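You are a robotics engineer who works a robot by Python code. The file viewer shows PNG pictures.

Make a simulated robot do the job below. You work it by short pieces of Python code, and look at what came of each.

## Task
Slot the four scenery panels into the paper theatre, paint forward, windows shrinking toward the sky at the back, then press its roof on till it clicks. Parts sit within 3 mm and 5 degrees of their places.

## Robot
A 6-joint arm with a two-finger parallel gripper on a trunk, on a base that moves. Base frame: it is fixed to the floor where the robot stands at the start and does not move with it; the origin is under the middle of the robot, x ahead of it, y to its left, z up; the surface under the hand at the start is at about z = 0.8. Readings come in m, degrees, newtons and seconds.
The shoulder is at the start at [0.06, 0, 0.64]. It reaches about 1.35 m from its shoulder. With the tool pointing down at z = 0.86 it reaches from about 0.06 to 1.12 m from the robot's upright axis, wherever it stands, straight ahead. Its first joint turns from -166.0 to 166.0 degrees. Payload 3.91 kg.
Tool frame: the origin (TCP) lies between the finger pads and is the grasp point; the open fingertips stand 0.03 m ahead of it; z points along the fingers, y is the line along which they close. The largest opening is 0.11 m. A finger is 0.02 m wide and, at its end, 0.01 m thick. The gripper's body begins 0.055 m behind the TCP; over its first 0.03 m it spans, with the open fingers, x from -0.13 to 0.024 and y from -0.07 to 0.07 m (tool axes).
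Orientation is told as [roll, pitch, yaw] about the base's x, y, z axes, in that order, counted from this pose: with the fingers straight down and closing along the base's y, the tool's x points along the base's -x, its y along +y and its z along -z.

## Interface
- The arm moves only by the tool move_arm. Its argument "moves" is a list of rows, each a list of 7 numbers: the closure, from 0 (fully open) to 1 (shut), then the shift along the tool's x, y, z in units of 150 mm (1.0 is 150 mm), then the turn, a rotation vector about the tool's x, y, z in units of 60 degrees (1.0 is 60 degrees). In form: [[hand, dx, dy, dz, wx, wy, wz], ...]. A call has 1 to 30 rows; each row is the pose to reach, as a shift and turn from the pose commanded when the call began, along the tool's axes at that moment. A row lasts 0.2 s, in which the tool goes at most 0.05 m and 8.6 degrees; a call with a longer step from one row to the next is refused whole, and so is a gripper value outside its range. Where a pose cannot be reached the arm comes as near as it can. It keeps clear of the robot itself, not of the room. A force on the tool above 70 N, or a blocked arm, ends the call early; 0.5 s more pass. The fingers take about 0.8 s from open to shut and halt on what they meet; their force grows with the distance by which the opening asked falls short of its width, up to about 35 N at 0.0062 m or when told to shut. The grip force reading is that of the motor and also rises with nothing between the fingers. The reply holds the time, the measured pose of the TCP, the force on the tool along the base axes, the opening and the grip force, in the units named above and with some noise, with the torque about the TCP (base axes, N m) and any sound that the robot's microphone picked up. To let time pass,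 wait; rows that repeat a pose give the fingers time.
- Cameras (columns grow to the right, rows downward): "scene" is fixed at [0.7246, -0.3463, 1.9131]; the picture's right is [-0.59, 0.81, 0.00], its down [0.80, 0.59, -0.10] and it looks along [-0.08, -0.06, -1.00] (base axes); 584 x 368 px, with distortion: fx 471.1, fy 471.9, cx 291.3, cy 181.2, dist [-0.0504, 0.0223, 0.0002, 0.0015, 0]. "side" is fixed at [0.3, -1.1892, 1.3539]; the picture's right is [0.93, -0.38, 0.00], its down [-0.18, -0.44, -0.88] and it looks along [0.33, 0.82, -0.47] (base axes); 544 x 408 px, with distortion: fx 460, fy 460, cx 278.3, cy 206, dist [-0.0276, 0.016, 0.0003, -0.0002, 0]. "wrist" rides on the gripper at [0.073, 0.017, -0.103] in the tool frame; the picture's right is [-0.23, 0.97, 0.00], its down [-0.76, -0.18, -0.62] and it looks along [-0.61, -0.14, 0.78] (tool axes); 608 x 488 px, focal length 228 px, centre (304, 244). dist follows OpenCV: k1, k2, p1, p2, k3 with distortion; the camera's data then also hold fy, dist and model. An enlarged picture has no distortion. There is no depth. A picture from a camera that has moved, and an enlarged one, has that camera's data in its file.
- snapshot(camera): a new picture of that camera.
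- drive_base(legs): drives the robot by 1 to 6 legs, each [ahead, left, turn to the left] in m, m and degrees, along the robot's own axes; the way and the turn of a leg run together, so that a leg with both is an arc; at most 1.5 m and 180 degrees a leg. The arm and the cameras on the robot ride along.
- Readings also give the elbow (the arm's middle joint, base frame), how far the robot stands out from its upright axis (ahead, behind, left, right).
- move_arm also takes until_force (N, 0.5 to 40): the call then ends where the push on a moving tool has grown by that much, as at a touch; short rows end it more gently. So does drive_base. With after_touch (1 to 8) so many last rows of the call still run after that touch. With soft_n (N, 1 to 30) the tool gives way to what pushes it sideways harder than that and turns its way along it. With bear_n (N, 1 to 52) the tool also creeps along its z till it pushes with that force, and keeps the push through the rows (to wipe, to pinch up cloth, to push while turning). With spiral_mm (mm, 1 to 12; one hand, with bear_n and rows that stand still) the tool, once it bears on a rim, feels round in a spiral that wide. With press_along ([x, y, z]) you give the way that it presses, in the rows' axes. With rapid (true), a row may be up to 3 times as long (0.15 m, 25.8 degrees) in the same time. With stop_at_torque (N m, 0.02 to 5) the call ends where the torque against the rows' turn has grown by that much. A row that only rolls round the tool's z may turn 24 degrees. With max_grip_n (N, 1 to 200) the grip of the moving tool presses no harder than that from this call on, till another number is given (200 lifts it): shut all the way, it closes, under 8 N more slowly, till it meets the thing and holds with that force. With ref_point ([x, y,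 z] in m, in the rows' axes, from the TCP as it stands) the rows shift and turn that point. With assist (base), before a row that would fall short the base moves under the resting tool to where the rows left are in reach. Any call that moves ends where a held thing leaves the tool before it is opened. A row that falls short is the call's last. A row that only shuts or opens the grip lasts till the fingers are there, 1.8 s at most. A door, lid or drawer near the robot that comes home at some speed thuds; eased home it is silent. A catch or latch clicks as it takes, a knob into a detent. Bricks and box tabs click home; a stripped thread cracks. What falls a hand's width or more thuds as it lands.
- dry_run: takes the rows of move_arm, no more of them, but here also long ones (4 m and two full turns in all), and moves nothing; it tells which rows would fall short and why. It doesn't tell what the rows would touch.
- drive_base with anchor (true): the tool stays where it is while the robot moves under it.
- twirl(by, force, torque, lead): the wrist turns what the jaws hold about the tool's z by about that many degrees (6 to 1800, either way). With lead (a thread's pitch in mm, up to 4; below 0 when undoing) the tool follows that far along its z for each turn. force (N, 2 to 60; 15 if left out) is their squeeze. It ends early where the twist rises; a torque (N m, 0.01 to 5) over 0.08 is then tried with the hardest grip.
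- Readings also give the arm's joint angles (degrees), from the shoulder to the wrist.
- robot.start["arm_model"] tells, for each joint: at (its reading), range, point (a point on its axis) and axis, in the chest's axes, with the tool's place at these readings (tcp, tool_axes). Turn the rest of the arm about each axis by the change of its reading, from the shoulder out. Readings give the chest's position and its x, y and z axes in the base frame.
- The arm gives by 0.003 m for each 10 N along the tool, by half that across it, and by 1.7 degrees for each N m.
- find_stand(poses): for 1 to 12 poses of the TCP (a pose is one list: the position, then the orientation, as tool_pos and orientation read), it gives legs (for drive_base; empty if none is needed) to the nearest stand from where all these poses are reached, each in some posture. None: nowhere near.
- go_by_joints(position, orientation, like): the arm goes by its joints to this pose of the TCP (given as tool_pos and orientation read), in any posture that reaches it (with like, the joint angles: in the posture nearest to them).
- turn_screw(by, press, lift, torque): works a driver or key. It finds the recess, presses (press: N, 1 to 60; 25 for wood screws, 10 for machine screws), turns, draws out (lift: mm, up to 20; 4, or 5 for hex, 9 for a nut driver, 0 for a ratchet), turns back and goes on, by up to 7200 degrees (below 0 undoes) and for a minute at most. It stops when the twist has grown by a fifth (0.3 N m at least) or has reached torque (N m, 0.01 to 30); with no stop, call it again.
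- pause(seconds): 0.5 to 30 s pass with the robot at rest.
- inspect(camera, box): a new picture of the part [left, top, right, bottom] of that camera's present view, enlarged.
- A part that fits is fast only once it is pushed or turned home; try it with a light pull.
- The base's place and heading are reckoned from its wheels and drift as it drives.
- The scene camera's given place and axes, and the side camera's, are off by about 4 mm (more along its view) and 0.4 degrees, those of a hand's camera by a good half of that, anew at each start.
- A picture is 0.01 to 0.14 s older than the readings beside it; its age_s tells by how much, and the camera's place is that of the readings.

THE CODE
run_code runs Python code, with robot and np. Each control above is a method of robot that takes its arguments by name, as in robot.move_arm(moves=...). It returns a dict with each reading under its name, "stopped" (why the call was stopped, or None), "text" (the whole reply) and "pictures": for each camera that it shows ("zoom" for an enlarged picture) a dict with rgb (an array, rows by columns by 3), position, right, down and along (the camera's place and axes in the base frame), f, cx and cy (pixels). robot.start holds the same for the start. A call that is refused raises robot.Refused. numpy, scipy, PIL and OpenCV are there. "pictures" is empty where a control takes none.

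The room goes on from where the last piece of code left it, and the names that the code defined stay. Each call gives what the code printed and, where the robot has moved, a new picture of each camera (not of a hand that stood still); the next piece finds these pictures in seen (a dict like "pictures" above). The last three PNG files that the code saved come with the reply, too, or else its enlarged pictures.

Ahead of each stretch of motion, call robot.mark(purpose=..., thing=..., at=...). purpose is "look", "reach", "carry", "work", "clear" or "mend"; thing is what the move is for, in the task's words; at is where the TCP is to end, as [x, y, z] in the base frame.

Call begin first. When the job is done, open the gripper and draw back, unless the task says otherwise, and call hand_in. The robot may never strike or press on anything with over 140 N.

Request:
begin()

```text
The code runs in /workdir/runs/start0.
time: 0.0
tool_pos: [0.5906, 0.0637, 1.0785]
orientation: [0.0, 0.2, 0.0]
wrist_force: [0.4, -0.3, -0.2]
moment: [-0.02, 0.01, 0.0]
finger_gap: 0.11
finger_force: 0.1
joint angles: [-6.9, -6.0, 0.0, 95.5, 0.0, 90.4, 6.9]
elbow: [0.045, -0.0024, 1.2358]
robot x, y, heading: [0.0028, 0.0008, -0.1]
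stands out: [0.722, 0.305, 0.305, 0.305]
chest position: [0.0613, -0.0003, 0.6396]
chest axes: [[1.0, 0.0, -0.0025], [0.0, 1.0, -0.0002], [0.0025, 0.0002, 1.0]]
at 0 s; pictures: scene, wrist, side
```

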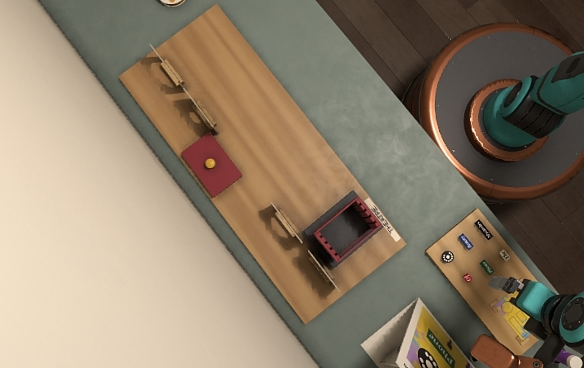

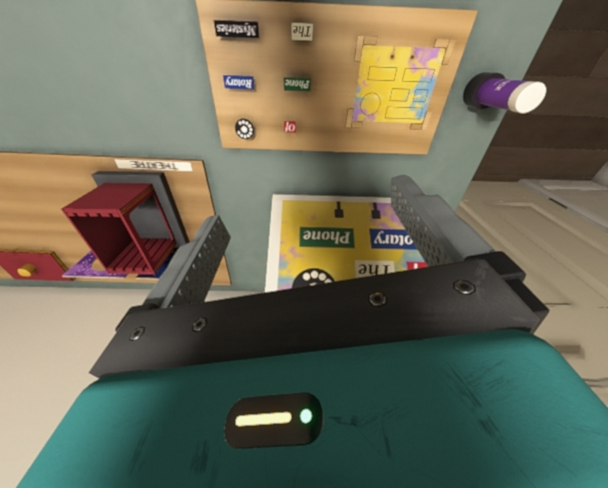

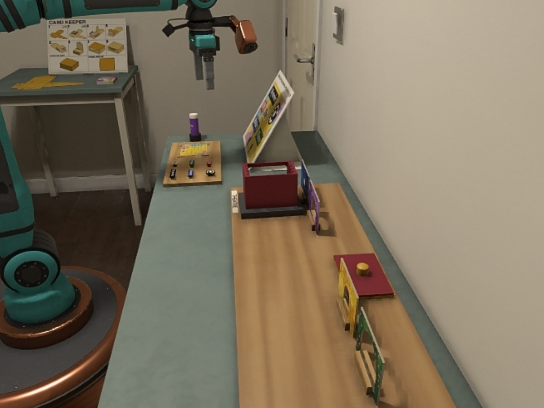

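```python
import numpy as np, cv2
from PIL import Image
print(robot.start.keys())
print(robot.start['arm_model'])
for k,v in robot.start['pictures'].items():
    print(k,{a:b for a,b in v.items() if a!='rgb'})
r=robot.inspect(camera='scene',box=[260,170,410,310]); z1=r['pictures']['zoom']; print({a:b for a,b in z1.items() if a!='rgb'}, z1['rgb'].shape)
r=robot.inspect(camera='scene',box=[125,35,265,205]); z2=r['pictures']['zoom']
r=robot.inspect(camera='side',box=[220,140,340,245]); z3=r['pictures']['zoom']
print(r['text'])
```

```text
dict_keys(['stopped', 'text', 'time', 'tool_pos', 'orientation', 'wrist_force', 'moment', 'finger_gap', 'finger_force', 'joint angles', 'elbow', 'robot x, y, heading', 'stands out', 'chest position', 'chest axes', 'pictures', 'arm_model'])
{'at': [-6.91, -5.96, 0.0, 95.46, -0.01, 90.42, 6.9], 'range': [[-164.0, 164.0], [-84.0, 118.0], [0.0, 0.0], [2.0, 147.0], [-164.0, 164.0], [-115.0, 115.0], [-172.0, 172.0]], 'point': [[-0.0012, -0.0001, -0.1493], [-0.0016, -0.0001, 0.0007], [-0.0204, -0.0024, 0.1775], [-0.0186, -0.0021, 0.595], [0.1547, 0.0189, 0.6433], [0.5241, 0.0636, 0.6475], [0.5244, 0.0636, 0.5775]], 'axis': [[0.0025, 0.0002, -1.0], [-0.1202, 0.9927, -0.0001], [0.0, 0.0, 0.0], [-0.1202, 0.9927, -0.0001], [0.9927, 0.1202, 0.0114], [-0.1202, 0.9927, -0.0004], [0.004, 0.0001, -1.0]], 'slides': [False, False, False, False, False, False, False], 'tcp': [0.5249, 0.0636, 0.4425], 'tool_axes': [[-1.0, 0.0, -0.004], [0.0, 1.0, 0.0001], [0.004, 0.0001, -1.0]]}
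scene {'position': array([ 0.7246, -0.3463,  1.9131]), 'right': array([-0.5929,  0.8053,  0.    ]), 'down': array([ 0.8015,  0.59  , -0.0975]), 'along': array([-0.0785, -0.0578, -0.9952]), 'f': 471.1, 'cx': 291.3, 'cy': 181.2, 'fy': 471.9, 'dist': array([-0.0504,  0.0223,  0.0002,  0.0015,  0.    ]), 'model': 'radial', 'age_s': 0.058}
wrist {'position': array([0.5179, 0.0818, 1.1796]), 'right': array([ 0.2273,  0.9739, -0.0012]), 'down': array([ 0.7635, -0.1774,  0.6211]), 'along': array([ 0.6046, -0.1421, -0.7838]), 'f': 228.3, 'cx': 304.0, 'cy': 244.0, 'age_s': 0.047}
side {'position': array([ 0.3   , -1.1892,  1.3539]), 'right': array([ 0.9268, -0.3756,  0.    ]), 'down': array([-0.1783, -0.4399, -0.8802]), 'along': array([ 0.3306,  0.8157, -0.4747]), 'f': 460.0, 'cx': 278.3, 'cy': 206.0, 'fy': 460.0, 'dist': array([-0.0276,  0.016 ,  0.0003, -0.0002,  0.    ]), 'model': 'radial', 'age_s': 0.074}
{'position': array([ 0.7246, -0.3463,  1.9131]), 'right': array([-0.5929,  0.8053,  0.    ]), 'down': array([ 0.8015,  0.59  , -0.0975]), 'along': array([-0.0785, -0.0578, -0.9952]), 'f': 1248.3, 'cx': 175.5, 'cy': 29.5, 'age_s': 0.058} (372, 584, 3)
3.90 times; it has an f, cx and cy of its own
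at 0 s; pictures: 002_zoom.png, 003_zoom.png, 004_zoom.png
```

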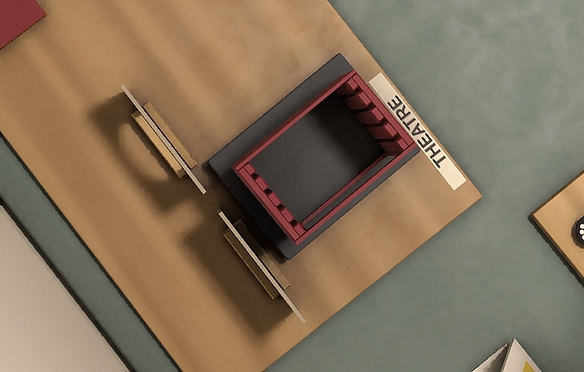

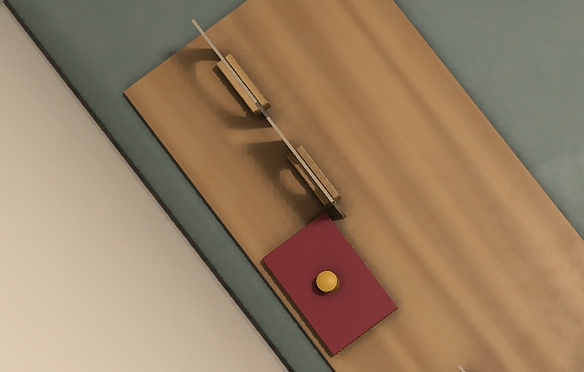

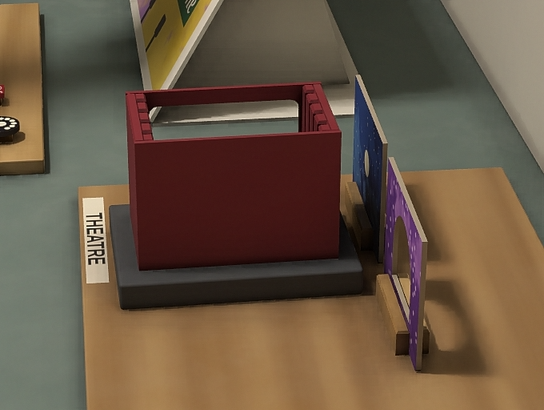

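```python
def zoom(cam,box):
    r=robot.inspect(camera=cam,box=box); z=r['pictures']['zoom']; print(r['text'].split('\n')[0], z['f'],z['cx'],z['cy'],z['rgb'].shape); return z
def save(z,name,s=2):
    im=z['rgb'] if isinstance(z,dict) else z
    Image.fromarray(cv2.resize(im,None,fx=s,fy=s,interpolation=cv2.INTER_CUBIC)).save(name)
zs_th=zoom('scene',[300,195,396,257]); save(zs_th,'a.png')
zd_yg=zoom('side',[310,240,420,408]); save(zd_yg,'b.png')
zw=zoom('wrist',[40,150,220,295]); save(zw,'c.png')
```

```text
5.99 times; it has an f, cx and cy of its own 2820.8 -48.3 -82.4 (372, 584, 3)
2.42 times; it has an f, cx and cy of its own 1113.3 60.9 -82.4 (410, 544, 3)
3.36 times; it has an f, cx and cy of its own 768.2 889.6 316.4 (488, 608, 3)
at 0 s; pictures: a.png, b.png, c.png
```

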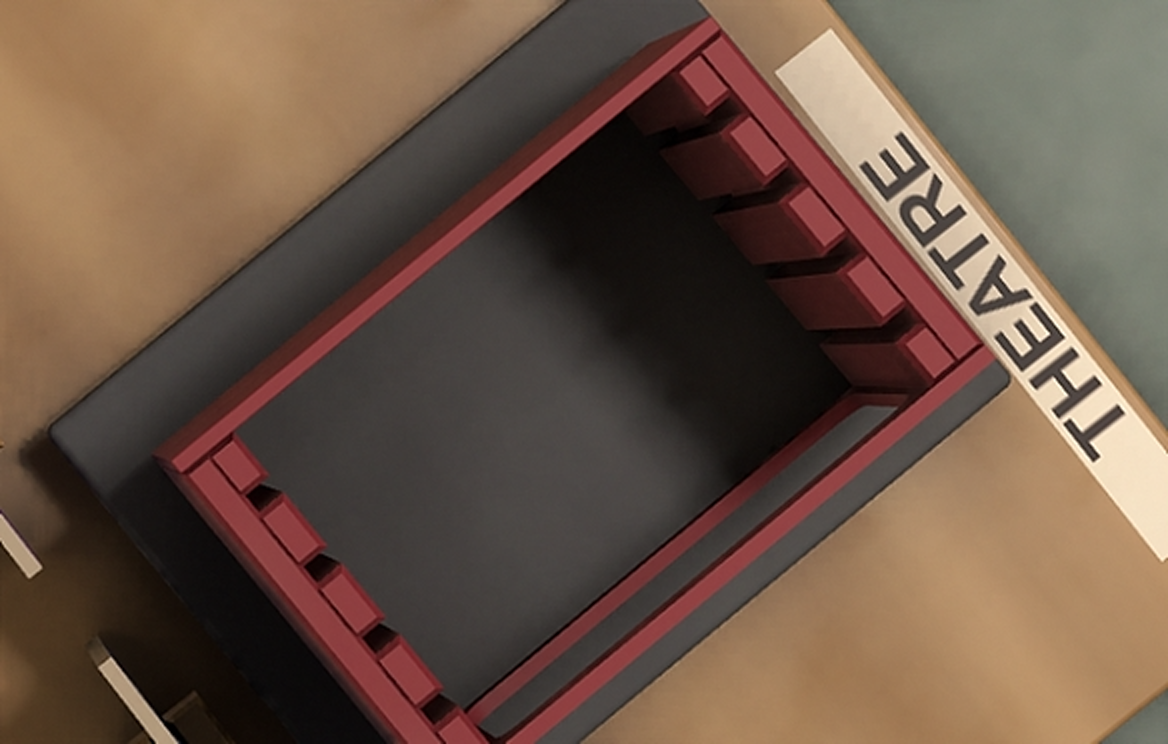

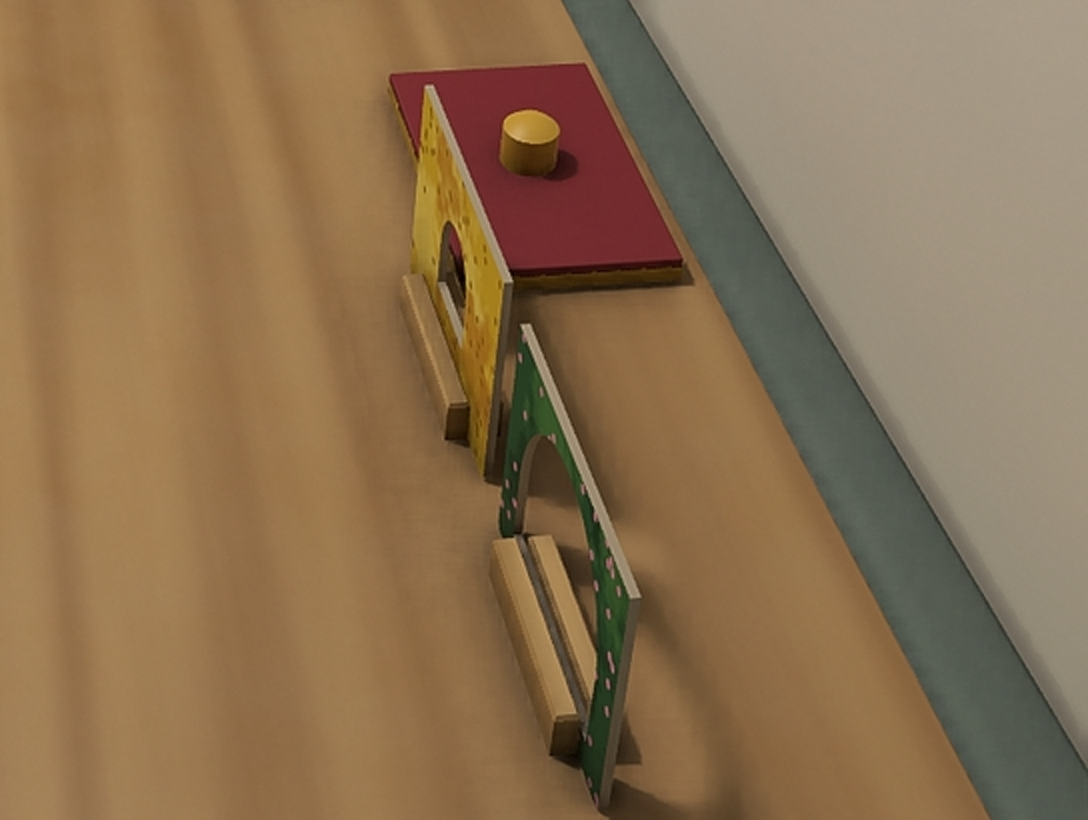

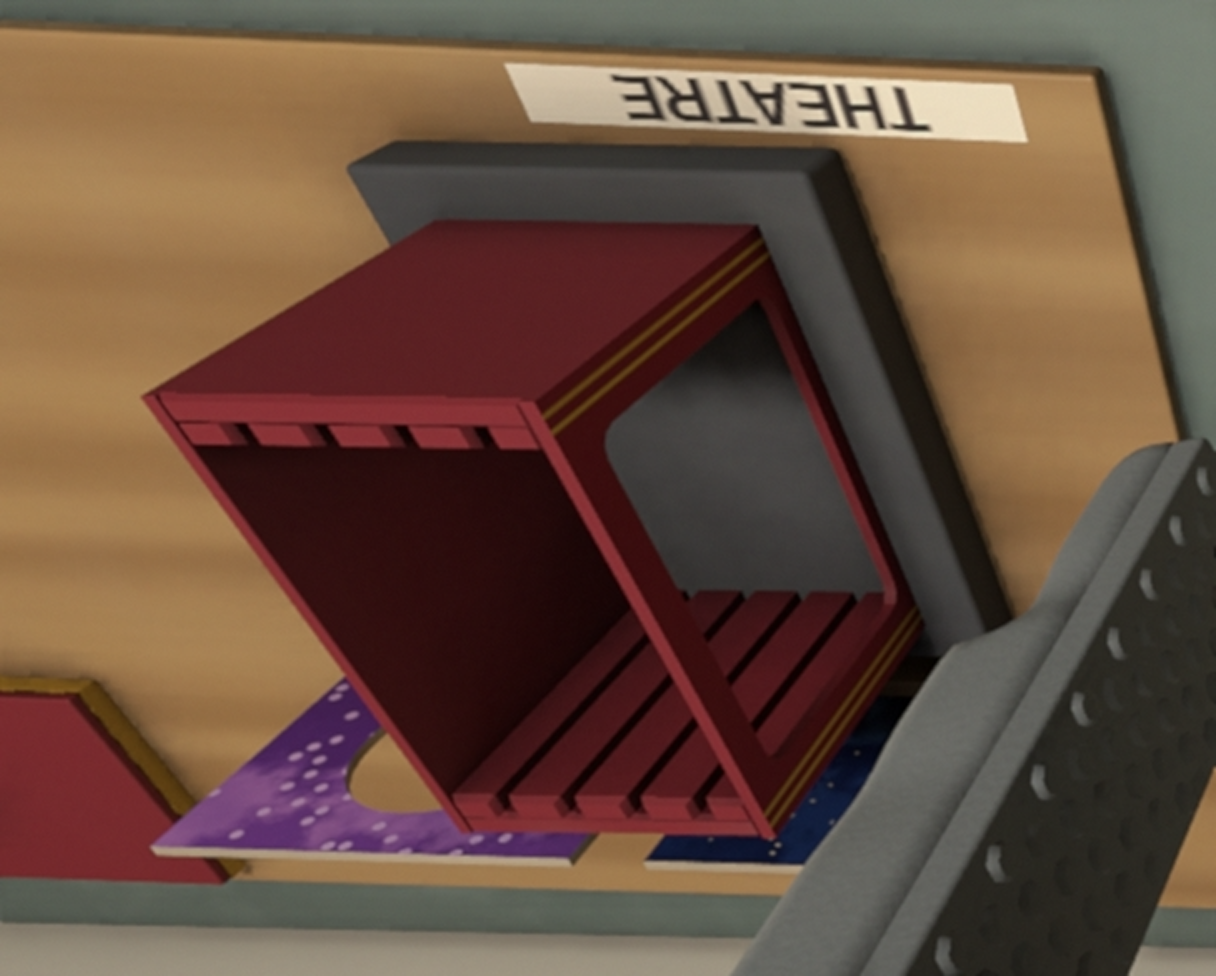

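```python
def ray(z,u,v):
    x=(u-z['cx'])/z['f']; y=(v-z['cy'])/z.get('fy',z['f'])
    if 'dist' in z:
        p=cv2.undistortPoints(np.array([[[x,y]]],float),np.eye(3),np.array(z['dist']))[0,0]; x,y=p
    d=x*np.array(z['right'])+y*np.array(z['down'])+np.array(z['along'])
    return np.array(z['position'],float),d/np.linalg.norm(d)
def proj(z,P):
    P=np.atleast_2d(P)-z['position']
    x=P@z['right']/(P@z['along']); y=P@z['down']/(P@z['along'])
    if 'dist' in z:
        k1,k2,p1,p2,k3=z['dist']; r2=x*x+y*y; s=1+k1*r2+k2*r2*r2
        x,y=x*s+2*p1*x*y+p2*(r2+2*x*x), y*s+p1*(r2+2*y*y)+2*p2*x*y
    return np.c_[z['cx']+z['f']*x, z['cy']+z.get('fy',z['f'])*y]
def onz(z,u,v,h):
    o,d=ray(z,u,v); return o+d*(h-o[2])/d[2]
def tri(obs):
    A=np.zeros((3,3));b=np.zeros(3);R=[]
    for z,u,v in obs:
        o,d=ray(z,u,v); M=np.eye(3)-np.outer(d,d); A+=M; b+=M@o; R.append((o,M))
    P=np.linalg.solve(A,b); return P,[float(np.linalg.norm(M@(P-o))*1000) for o,M in R]
np.set_printoptions(precision=4,suppress=True,linewidth=160)
zs_th2=zoom('scene',[296,193,406,264]); save(zs_th2,'a.png')
zd_th=zoom('side',[232,153,323,221]); save(zd_th,'b.png')
zd_pb=zoom('side',[270,156,360,238]); save(zd_pb,'c.png')
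```

```text
5.23 times; it has an f, cx and cy of its own 2463.2 -21.3 -61.5 (372, 584, 3)
5.97 times; it has an f, cx and cy of its own 2746.1 276.6 318.1 (410, 544, 3)
4.99 times; it has an f, cx and cy of its own 2294.3 88.7 249.8 (410, 544, 3)
at 0 s; pictures: a.png, b.png, c.png
```

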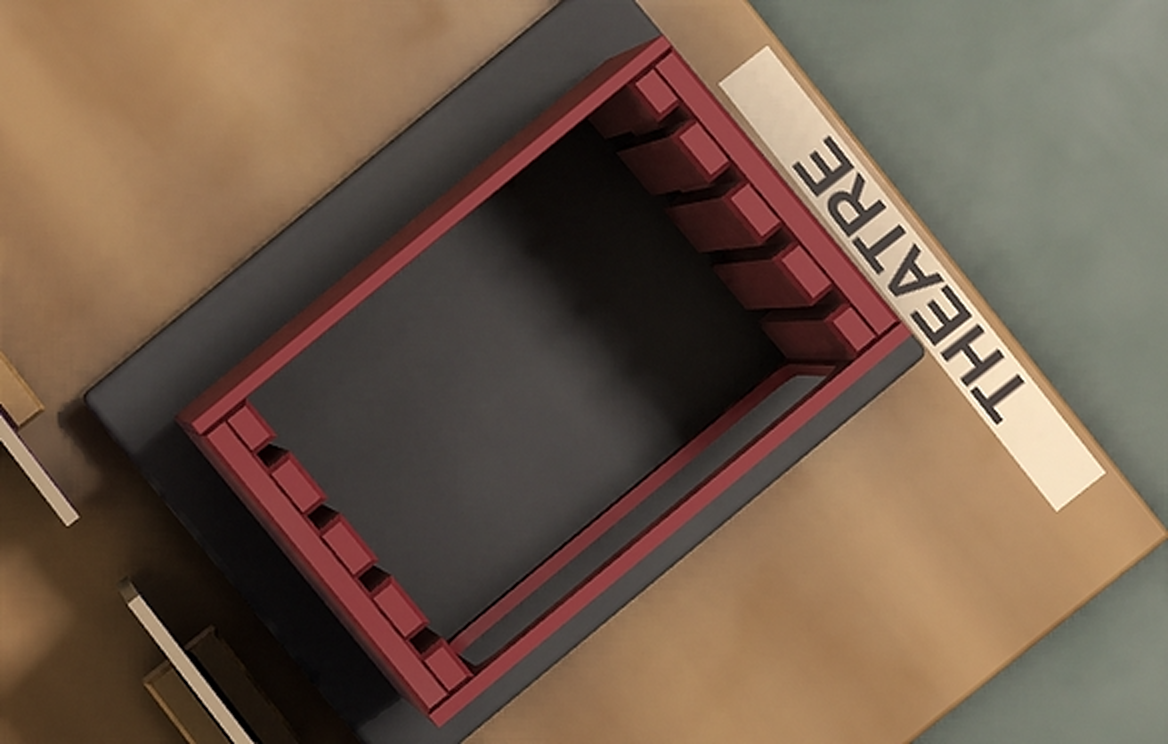

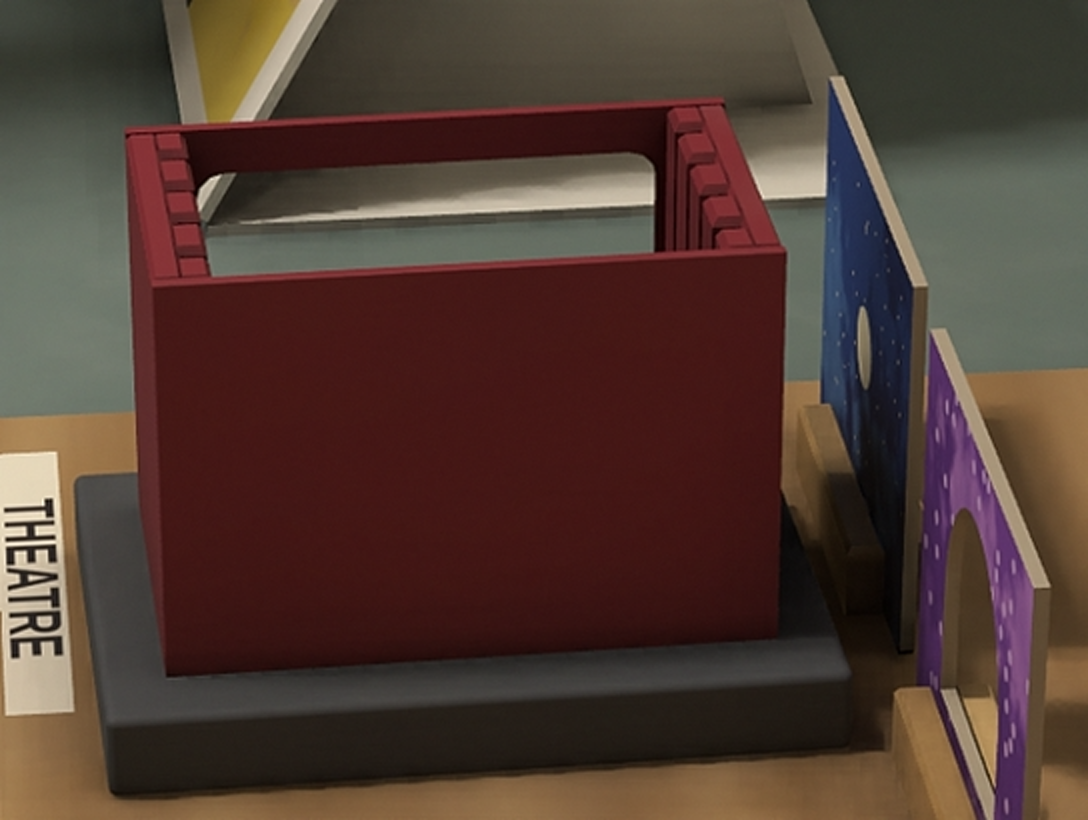

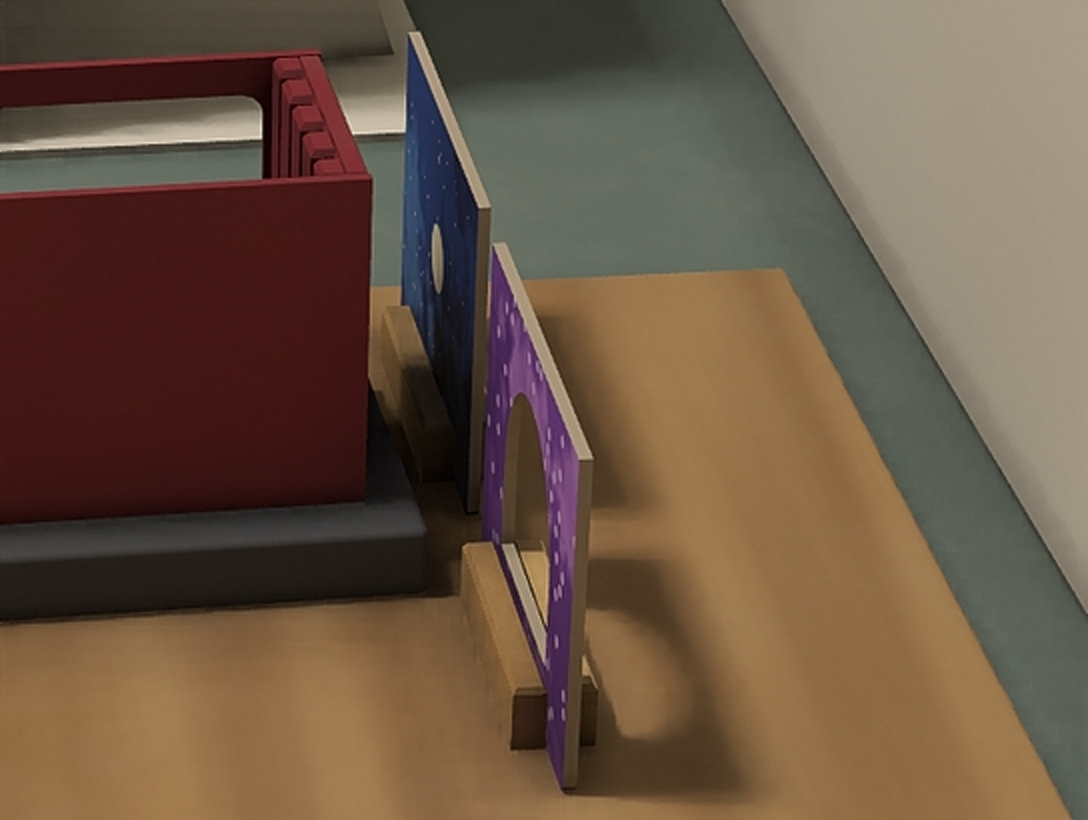

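```python
# theatre top corners: name by (x,y) sign
C={'nb':[(zs_th2,663,37),(zd_th,153,287),(zw,143,397)],   # near (-x), back(-y)
   'nf':[(zs_th2,910,332),(zd_th,125,129),(zw,539,402)],
   'ff':[(zs_th2,440,727),(zd_th,723,98),(zw,773,840)],
   'fb':[(zs_th2,189,427),(zd_th,786,252),(zw,470,833)]}
for k,o in C.items():
    o=[(z,u/2,v/2) for z,u,v in o]
    print(k,tri(o),tri(o[:2])[0],tri([o[0],o[2]])[0],tri(o[1:])[0])
zs_pb=zoom('scene',[260,198,350,296]); save(zs_pb,'a.png')
zs_yg=zoom('scene',[140,38,230,140]); save(zs_yg,'b.png')
zs_rf=zoom('scene',[175,128,250,203]); save(zs_rf,'c.png')
```

```text
nb (array([ 0.5897, -0.2692,  0.9123]), [2.8461450155809898, 0.6006685331446655, 2.862437515570713]) [ 0.5882 -0.2699  0.9124] [ 0.5897 -0.2687  0.9134] [ 0.5913 -0.2687  0.9119]
nf (array([ 0.6087, -0.1939,  0.9123]), [2.8334928839680678, 0.4700210769996481, 2.7770931313498375]) [ 0.6072 -0.195   0.9127] [ 0.6086 -0.1935  0.9132] [ 0.6103 -0.1931  0.9119]
ff (array([ 0.7285, -0.2247,  0.9127]), [2.1992868298194184, 0.9826755021887089, 2.251717342556885]) [ 0.7274 -0.2253  0.9122] [ 0.728  -0.224   0.9144] [ 0.7299 -0.2245  0.9123]
fb (array([ 0.7101, -0.2993,  0.9114]), [2.6281354382103532, 0.432393397236594, 2.9398124417013585]) [ 0.7083 -0.3009  0.9122] [ 0.7103 -0.2993  0.9117] [ 0.7115 -0.2976  0.9112]
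3.79 times; it has an f, cx and cy of its own 1786.2 240.0 -63.8 (372, 584, 3)
3.61 times; it has an f, cx and cy of its own 1698.8 678.5 520.8 (372, 584, 3)
4.95 times; it has an f, cx and cy of its own 2330.5 683.1 264.0 (372, 584, 3)
at 0 s; pictures: a.png, b.png, c.png
```

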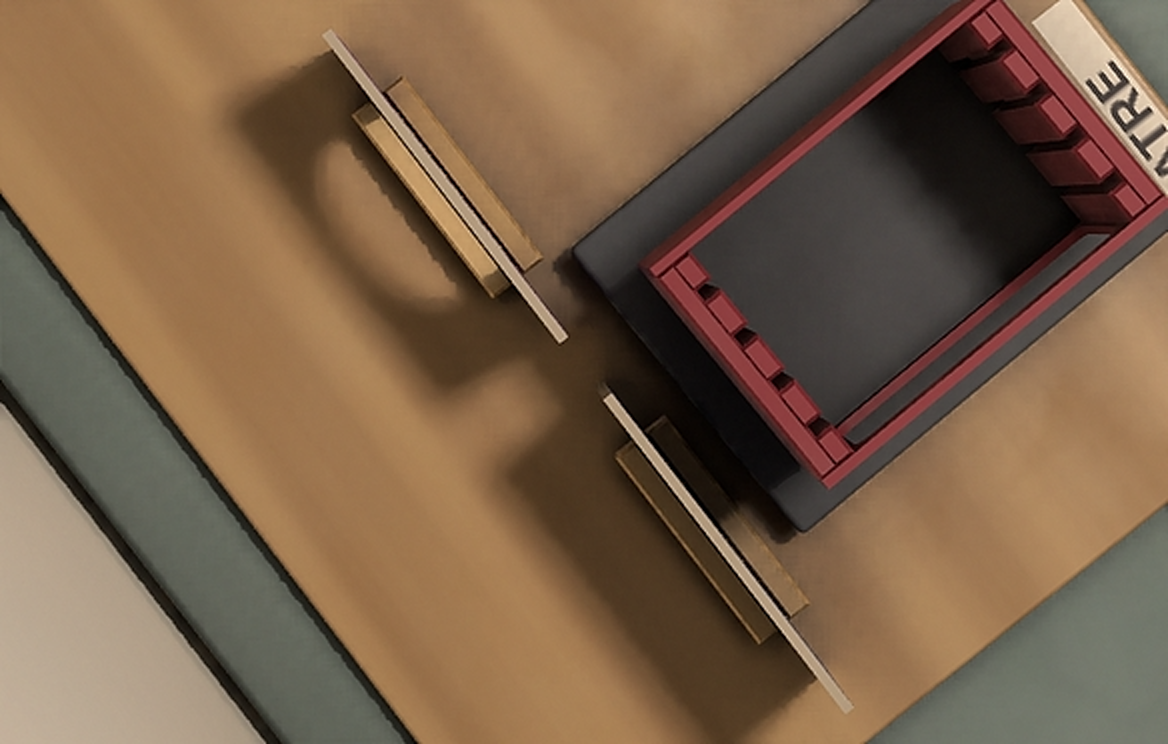

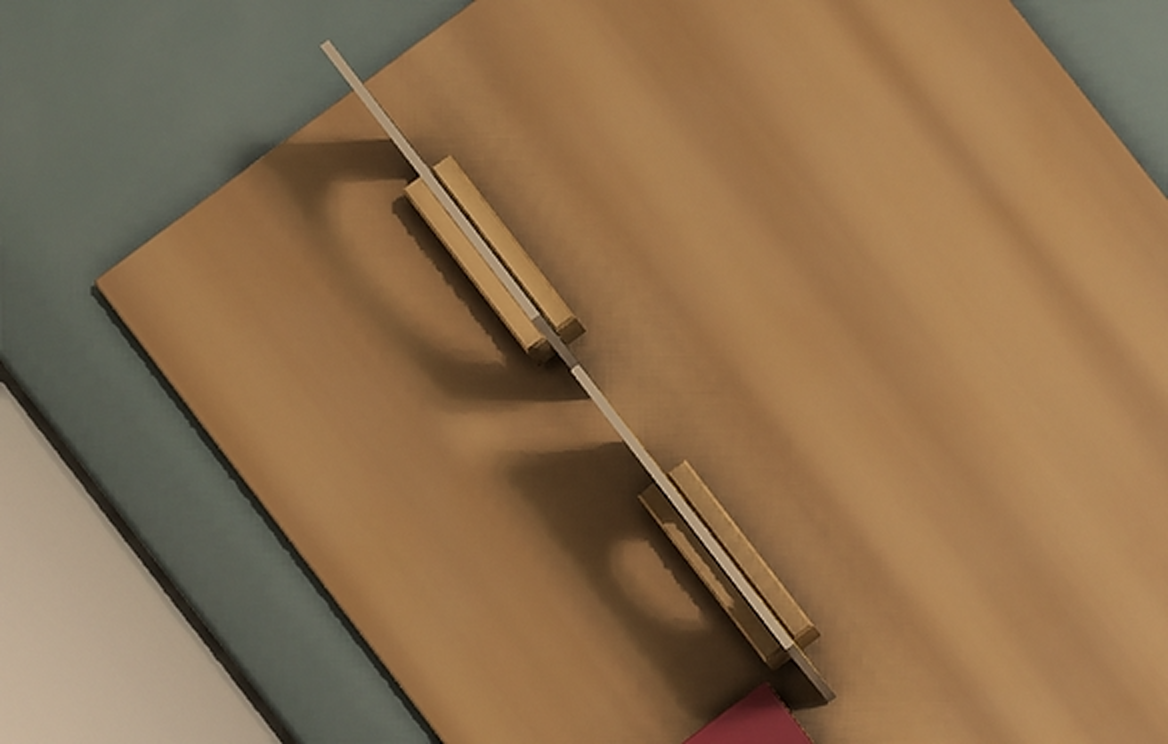

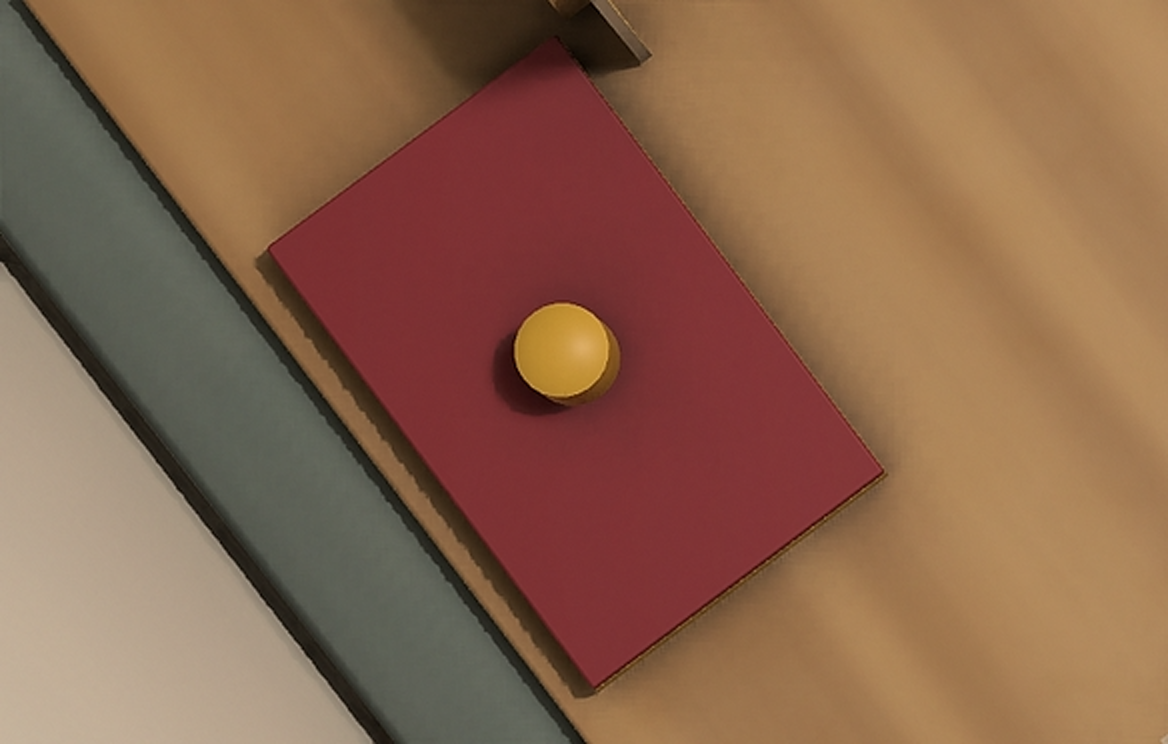

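```python
D={'blue_lo':[(zs_pb,607,396),(zd_pb,484,208),(zw,647,864)],
   'blue_hi':[(zs_pb,850,711),(zd_pb,413,33)],
   'pur_lo':[(zs_pb,327,33),(zd_pb,586,460),(zw,153,851)],
   'pur_hi':[(zs_pb,564,341),(zd_pb,500,244),(zw,573,862)],
   'yel_lo':[(zs_yg,575,368),(zd_yg,507,279)],
   'yel_hi':[(zs_yg,790,647),(zd_yg,429,86)],
   'grn_lo':[(zs_yg,324,43),(zd_yg,634,598)],
   'grn_hi':[(zs_yg,536,318),(zd_yg,526,325)],
   'rf_ff':[(zs_rf,595,689),(zd_yg,585,64)],
   'rf_nf':[(zs_rf,884,471),(zd_yg,389,74)],
   'rf_fb':[(zs_rf,268,248),(zd_yg,682,261)],
   'knob':[(zs_rf,561,350),(zd_yg,531,127)],
   }
PT={}
for k,o in D.items():
    o=[(z,u/2,v/2) for z,u,v in o]
    PT[k]=tri(o[:2])[0]
    print(k,tri(o[:2]),tri(o) if len(o)>2 else '')
for n in ['blue','pur','yel','grn']:
    d=PT[n+'_hi']-PT[n+'_lo']; print(n,(PT[n+'_hi']+PT[n+'_lo'])/2,np.linalg.norm(d),np.degrees(np.arctan2(d[1],d[0])))
# heights: bottom of purple near edge
def onvert(z,u,v,P):
    o,d=ray(z,u,v); t=np.dot(P[:2]-o[:2],d[:2])/np.dot(d[:2],d[:2]); return o+t*d
print('pur bottom',onvert(zd_pb,569/2,790/2,PT['pur_lo']),'blue bottom',onvert(zd_pb,472/2,513/2,PT['blue_lo']))
print('grn bottom',onvert(zd_yg,603/2,808/2,PT['grn_lo']),'yel',onvert(zd_yg,489/2,478/2,PT['yel_lo']))
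print('th bottom',onvert(zd_th,167/2,676/2,np.array([.5882,-.2699])),onvert(zd_th,778/2,637/2,np.array([.7083,-.3009])))
def onplane(z,u,v,P,n):
    o,d=ray(z,u,v); return o+d*np.dot(P-o,n)/np.dot(d,n)
zd_y=zoom('side',[318,250,408,335]); save(zd_y,'a.png')
zd_g=zoom('side',[330,300,420,405]); save(zd_g,'b.png')
zw_f=zoom('wrist',[130,140,540,380]); save(zw_f,'c.png')
```

```text
blue_lo (array([ 0.7434, -0.2888,  0.8934]), [0.7835454481030036, 0.7835454481030837]) (array([ 0.7449, -0.2874,  0.8929]), [2.404284217763234, 0.31735446298862896, 2.5175090337656765])
blue_hi (array([ 0.7736, -0.1822,  0.8929]), [0.761402963969262, 0.7614029639693596]) 
pur_lo (array([ 0.708 , -0.4138,  0.8934]), [0.9214996707246235, 0.9214996707243446]) (array([ 0.7098, -0.4127,  0.8931]), [2.666610614728821, 0.5876973790087261, 2.966941964177072])
pur_hi (array([ 0.7383, -0.3078,  0.8931]), [0.979551671000304, 0.9795516710001095]) (array([ 0.7398, -0.3065,  0.8927]), [2.476684909117053, 0.4412364209531091, 2.504421714373489])
yel_lo (array([ 0.62  , -0.722 ,  0.8961]), [0.7234205599668979, 0.7234205599667345]) 
yel_hi (array([ 0.6502, -0.6167,  0.8943]), [0.9522044418145889, 0.9522044418144197]) 
grn_lo (array([ 0.5843, -0.8476,  0.8959]), [0.5693583020708596, 0.5693583020709425]) 
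grn_hi (array([ 0.6148, -0.7419,  0.8949]), [0.9892693068579987, 0.9892693068579844]) 
rf_ff (array([ 0.7771, -0.5337,  0.8191]), [0.850349540707407, 0.8503495407073697]) 
rf_nf (array([ 0.6958, -0.5099,  0.8198]), [0.9625313907977604, 0.9625313907975037]) 
rf_fb (array([ 0.7396, -0.6595,  0.8195]), [0.6605400844679243, 0.6605400844681353]) 
knob (array([ 0.718 , -0.5849,  0.8367]), [0.7137221990008156, 0.7137221990008943]) 
blue [ 0.7585 -0.2355  0.8932] 0.11078470291767718 74.1568324517129
pur [ 0.7232 -0.3608  0.8932] 0.11031226429624083 74.04580069158581
yel [ 0.6351 -0.6694  0.8952] 0.10951683022244818 73.9967359201782
grn [ 0.5995 -0.7947  0.8954] 0.110061747204653 73.91351994933774
pur bottom [ 0.7086 -0.4141  0.81  ] blue bottom [ 0.7438 -0.289   0.8102]
grn bottom [ 0.5849 -0.8481  0.8135] yel [ 0.6214 -0.7229  0.8117]
th bottom [ 0.5893 -0.2703  0.8269] [ 0.7089 -0.3012  0.827 ]
4.79 times; it has an f, cx and cy of its own 2204.8 -135.3 -211.1 (410, 544, 3)
3.86 times; it has an f, cx and cy of its own 1775.3 -103.3 -363.4 (410, 544, 3)
1.48 times; it has an f, cx and cy of its own 338.5 258.0 220.3 (488, 608, 3)
at 0 s; pictures: a.png, b.png, c.png
```

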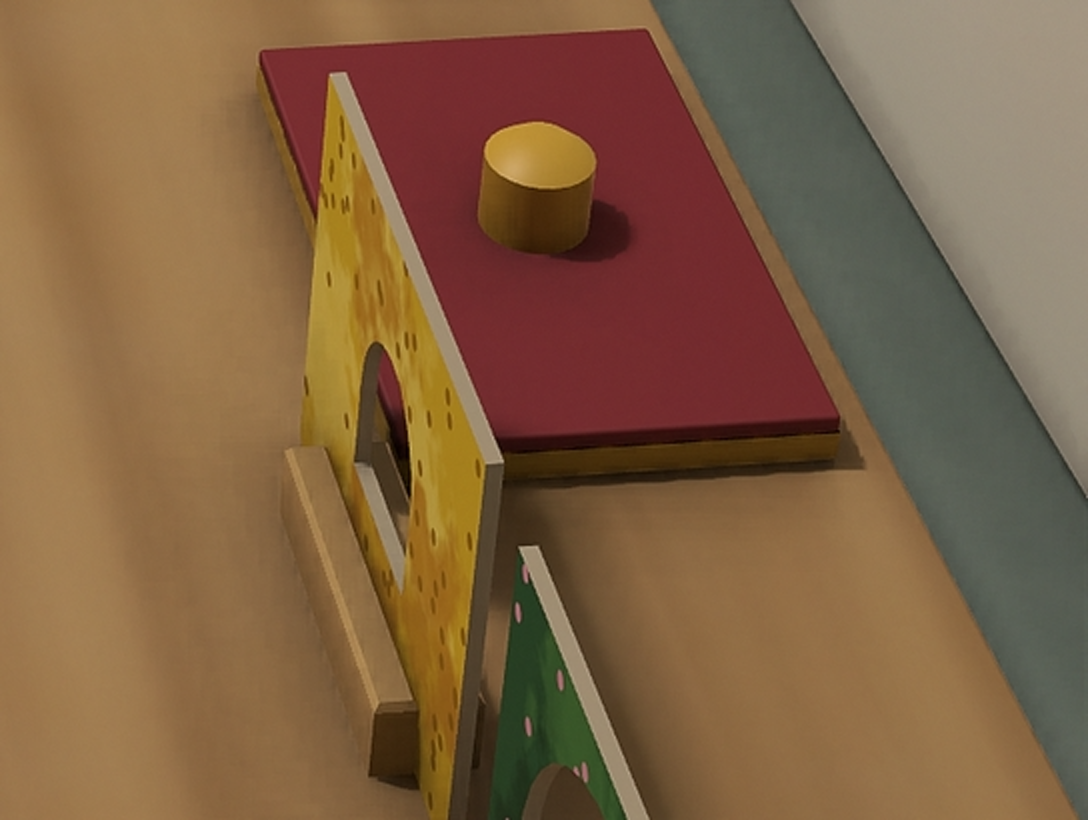

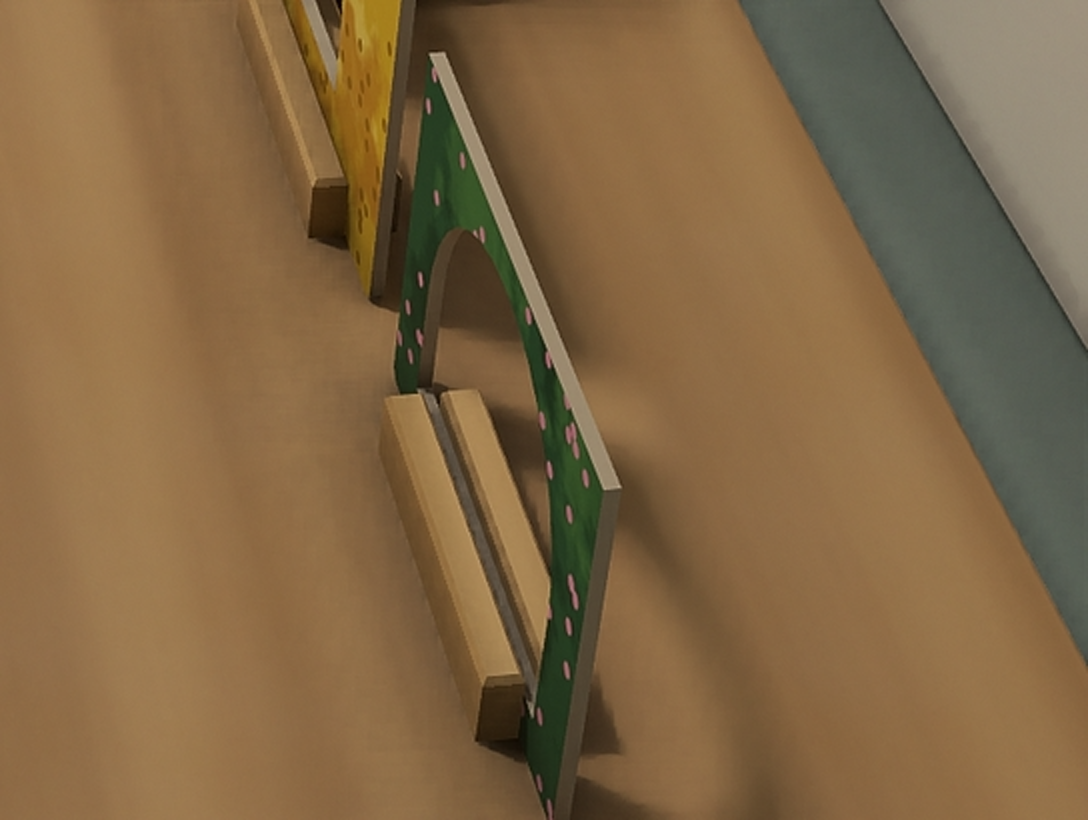

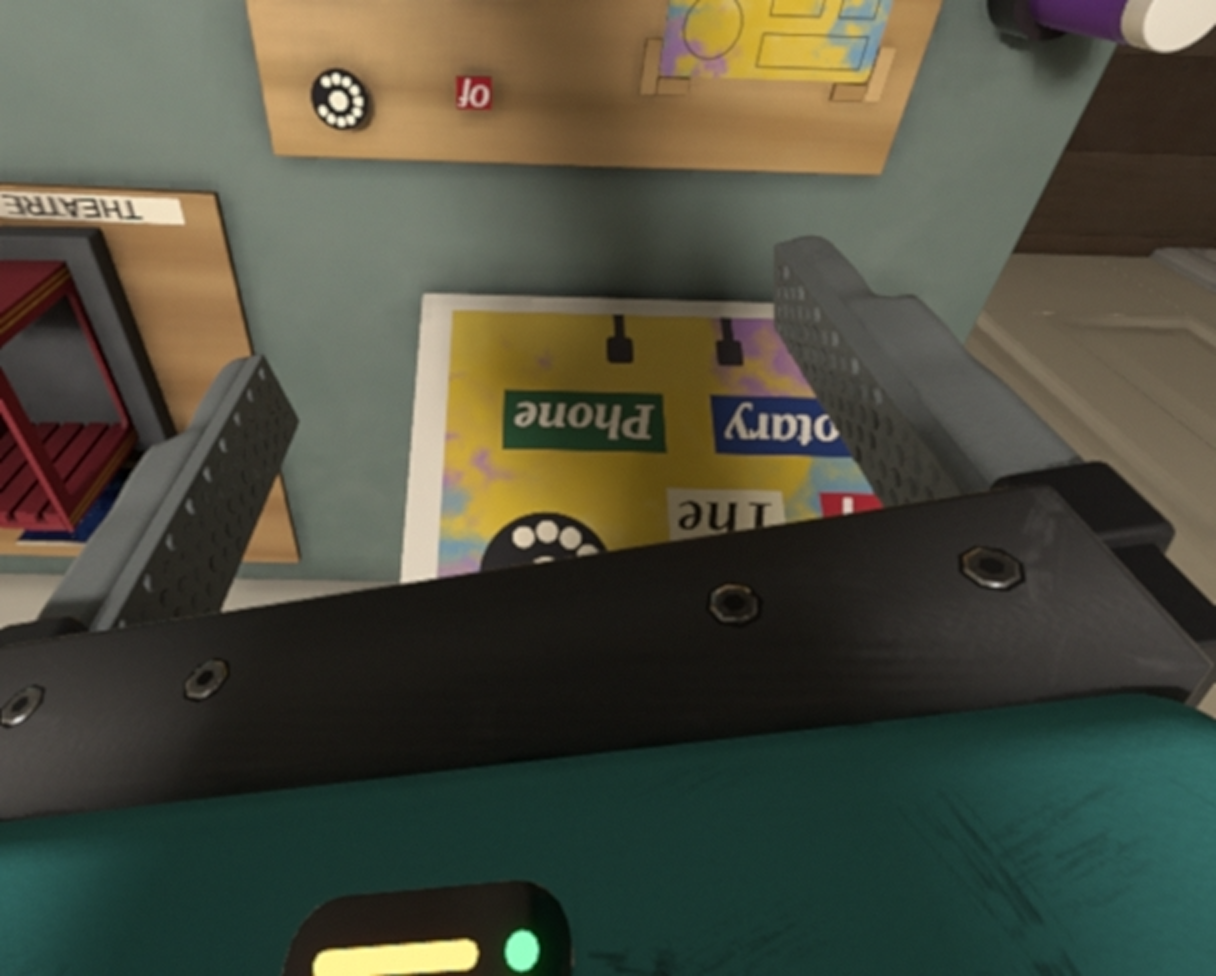

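```python
def rectify(z,O,ex,ey,xr,yr,res=0.000125,grid=None):
    xs=np.arange(xr[0],xr[1],res)+res/2; ys=np.arange(yr[1],yr[0],-res)-res/2
    X,Y=np.meshgrid(xs,ys); P=O+X[...,None]*ex+Y[...,None]*ey
    uv=proj(z,P.reshape(-1,3)).reshape(X.shape+(2,))-0.5
    im=cv2.remap(z['rgb'],uv[...,0].astype('f4'),uv[...,1].astype('f4'),cv2.INTER_CUBIC)
    if grid:
        im=im.copy()
        for x in np.arange(np.ceil(xr[0]/grid),xr[1]/grid):
            c=int(round((x*grid-xr[0])/res)); cv2.line(im,(c,0),(c,14),(255,255,0),1); cv2.putText(im,str(int(round(x*grid*1000))),(c-10,28),0,0.4,(255,255,0))
        for y in np.arange(np.ceil(yr[0]/grid),yr[1]/grid):
            c=int(round((yr[1]-y*grid)/res)); cv2.line(im,(0,c),(14,c),(255,255,0),1); cv2.putText(im,str(int(round(y*grid*1000))),(16,c+4),0,0.4,(255,255,0))
    return im
def ax(deg):
    t=np.radians(deg); return np.array([np.cos(t),np.sin(t),0]),np.array([-np.sin(t),np.cos(t),0])
cs={k:onz(o[0][0],o[0][1]/2,o[0][2]/2,0.9123) for k,o in C.items()}
O=np.mean(list(cs.values()),0); d=cs['ff']+cs['fb']-cs['nf']-cs['nb']; yw=np.degrees(np.arctan2(d[1],d[0])); print(O,yw)
im=rectify(zs_th2,O,*ax(yw),(-.07,.07),(-.045,.045),grid=0.005); save(np.clip(im*1.5,0,255).astype('u1'),'a.png',1)
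S=robot.start['pictures']
print('easel top corners',tri([(S['scene'],419,298),(S['side'],293,92)]))
print('easel foot',onz(S['scene'],361,345,0.8),onz(S['side'],247,163,0.8))
a,b=ax(-16)
for uv in [(60,30),(200,213),(310,355)]: print('wall',onz(S['scene'],*uv,0.8)@a)
zd_h=zoom('side',[155,0,270,95]); save(zd_h,'b.png')
zs_h=zoom('scene',[460,265,584,368]); save(zs_h,'c.png')
for n,z,pts in [('pur',zd_pb,[(503,545),(548,662),(521,393)]),('yel',zd_y,[(355,463),(402,590),(377,342)]),('grn',zd_g,[(418,390),(532,716),(470,231)])]:
    c=(PT[n+'_hi']+PT[n+'_lo'])/2
    print(n,[(round(float((onplane(z,u/2,v/2,c-a*0.0006,a)-c)@b)*1000,1),round(float((onplane(z,u/2,v/2,c-a*0.0006,a)-c)[2])*1000,1)) for u,v in pts])
```

```text
[ 0.6567 -0.2473  0.9123] -14.313072659447114
easel top corners (array([ 0.7302, -0.1111,  1.0643]), [44.17446564946878, 44.174465649468495])
easel foot [ 0.8471 -0.0565  0.8   ] [0.7012 0.0564 0.8   ]
wall 0.9516785130232158
wall 0.9425022792619289
wall 0.9368981856539427
4.26 times; it has an f, cx and cy of its own 1960.0 554.0 883.4 (410, 544, 3)
3.52 times; it has an f, cx and cy of its own 1656.3 -475.4 -296.1 (372, 584, 3)
pur [(28.5, -66.6), (-31.6, -63.8), (13.5, -18.5)]
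yel [(17.1, -59.7), (-18.0, -58.7), (10.0, -26.8)]
grn [(39.9, -73.8), (-39.0, -73.4), (21.5, -14.4)]
at 0 s; pictures: a.png, b.png, c.png
```

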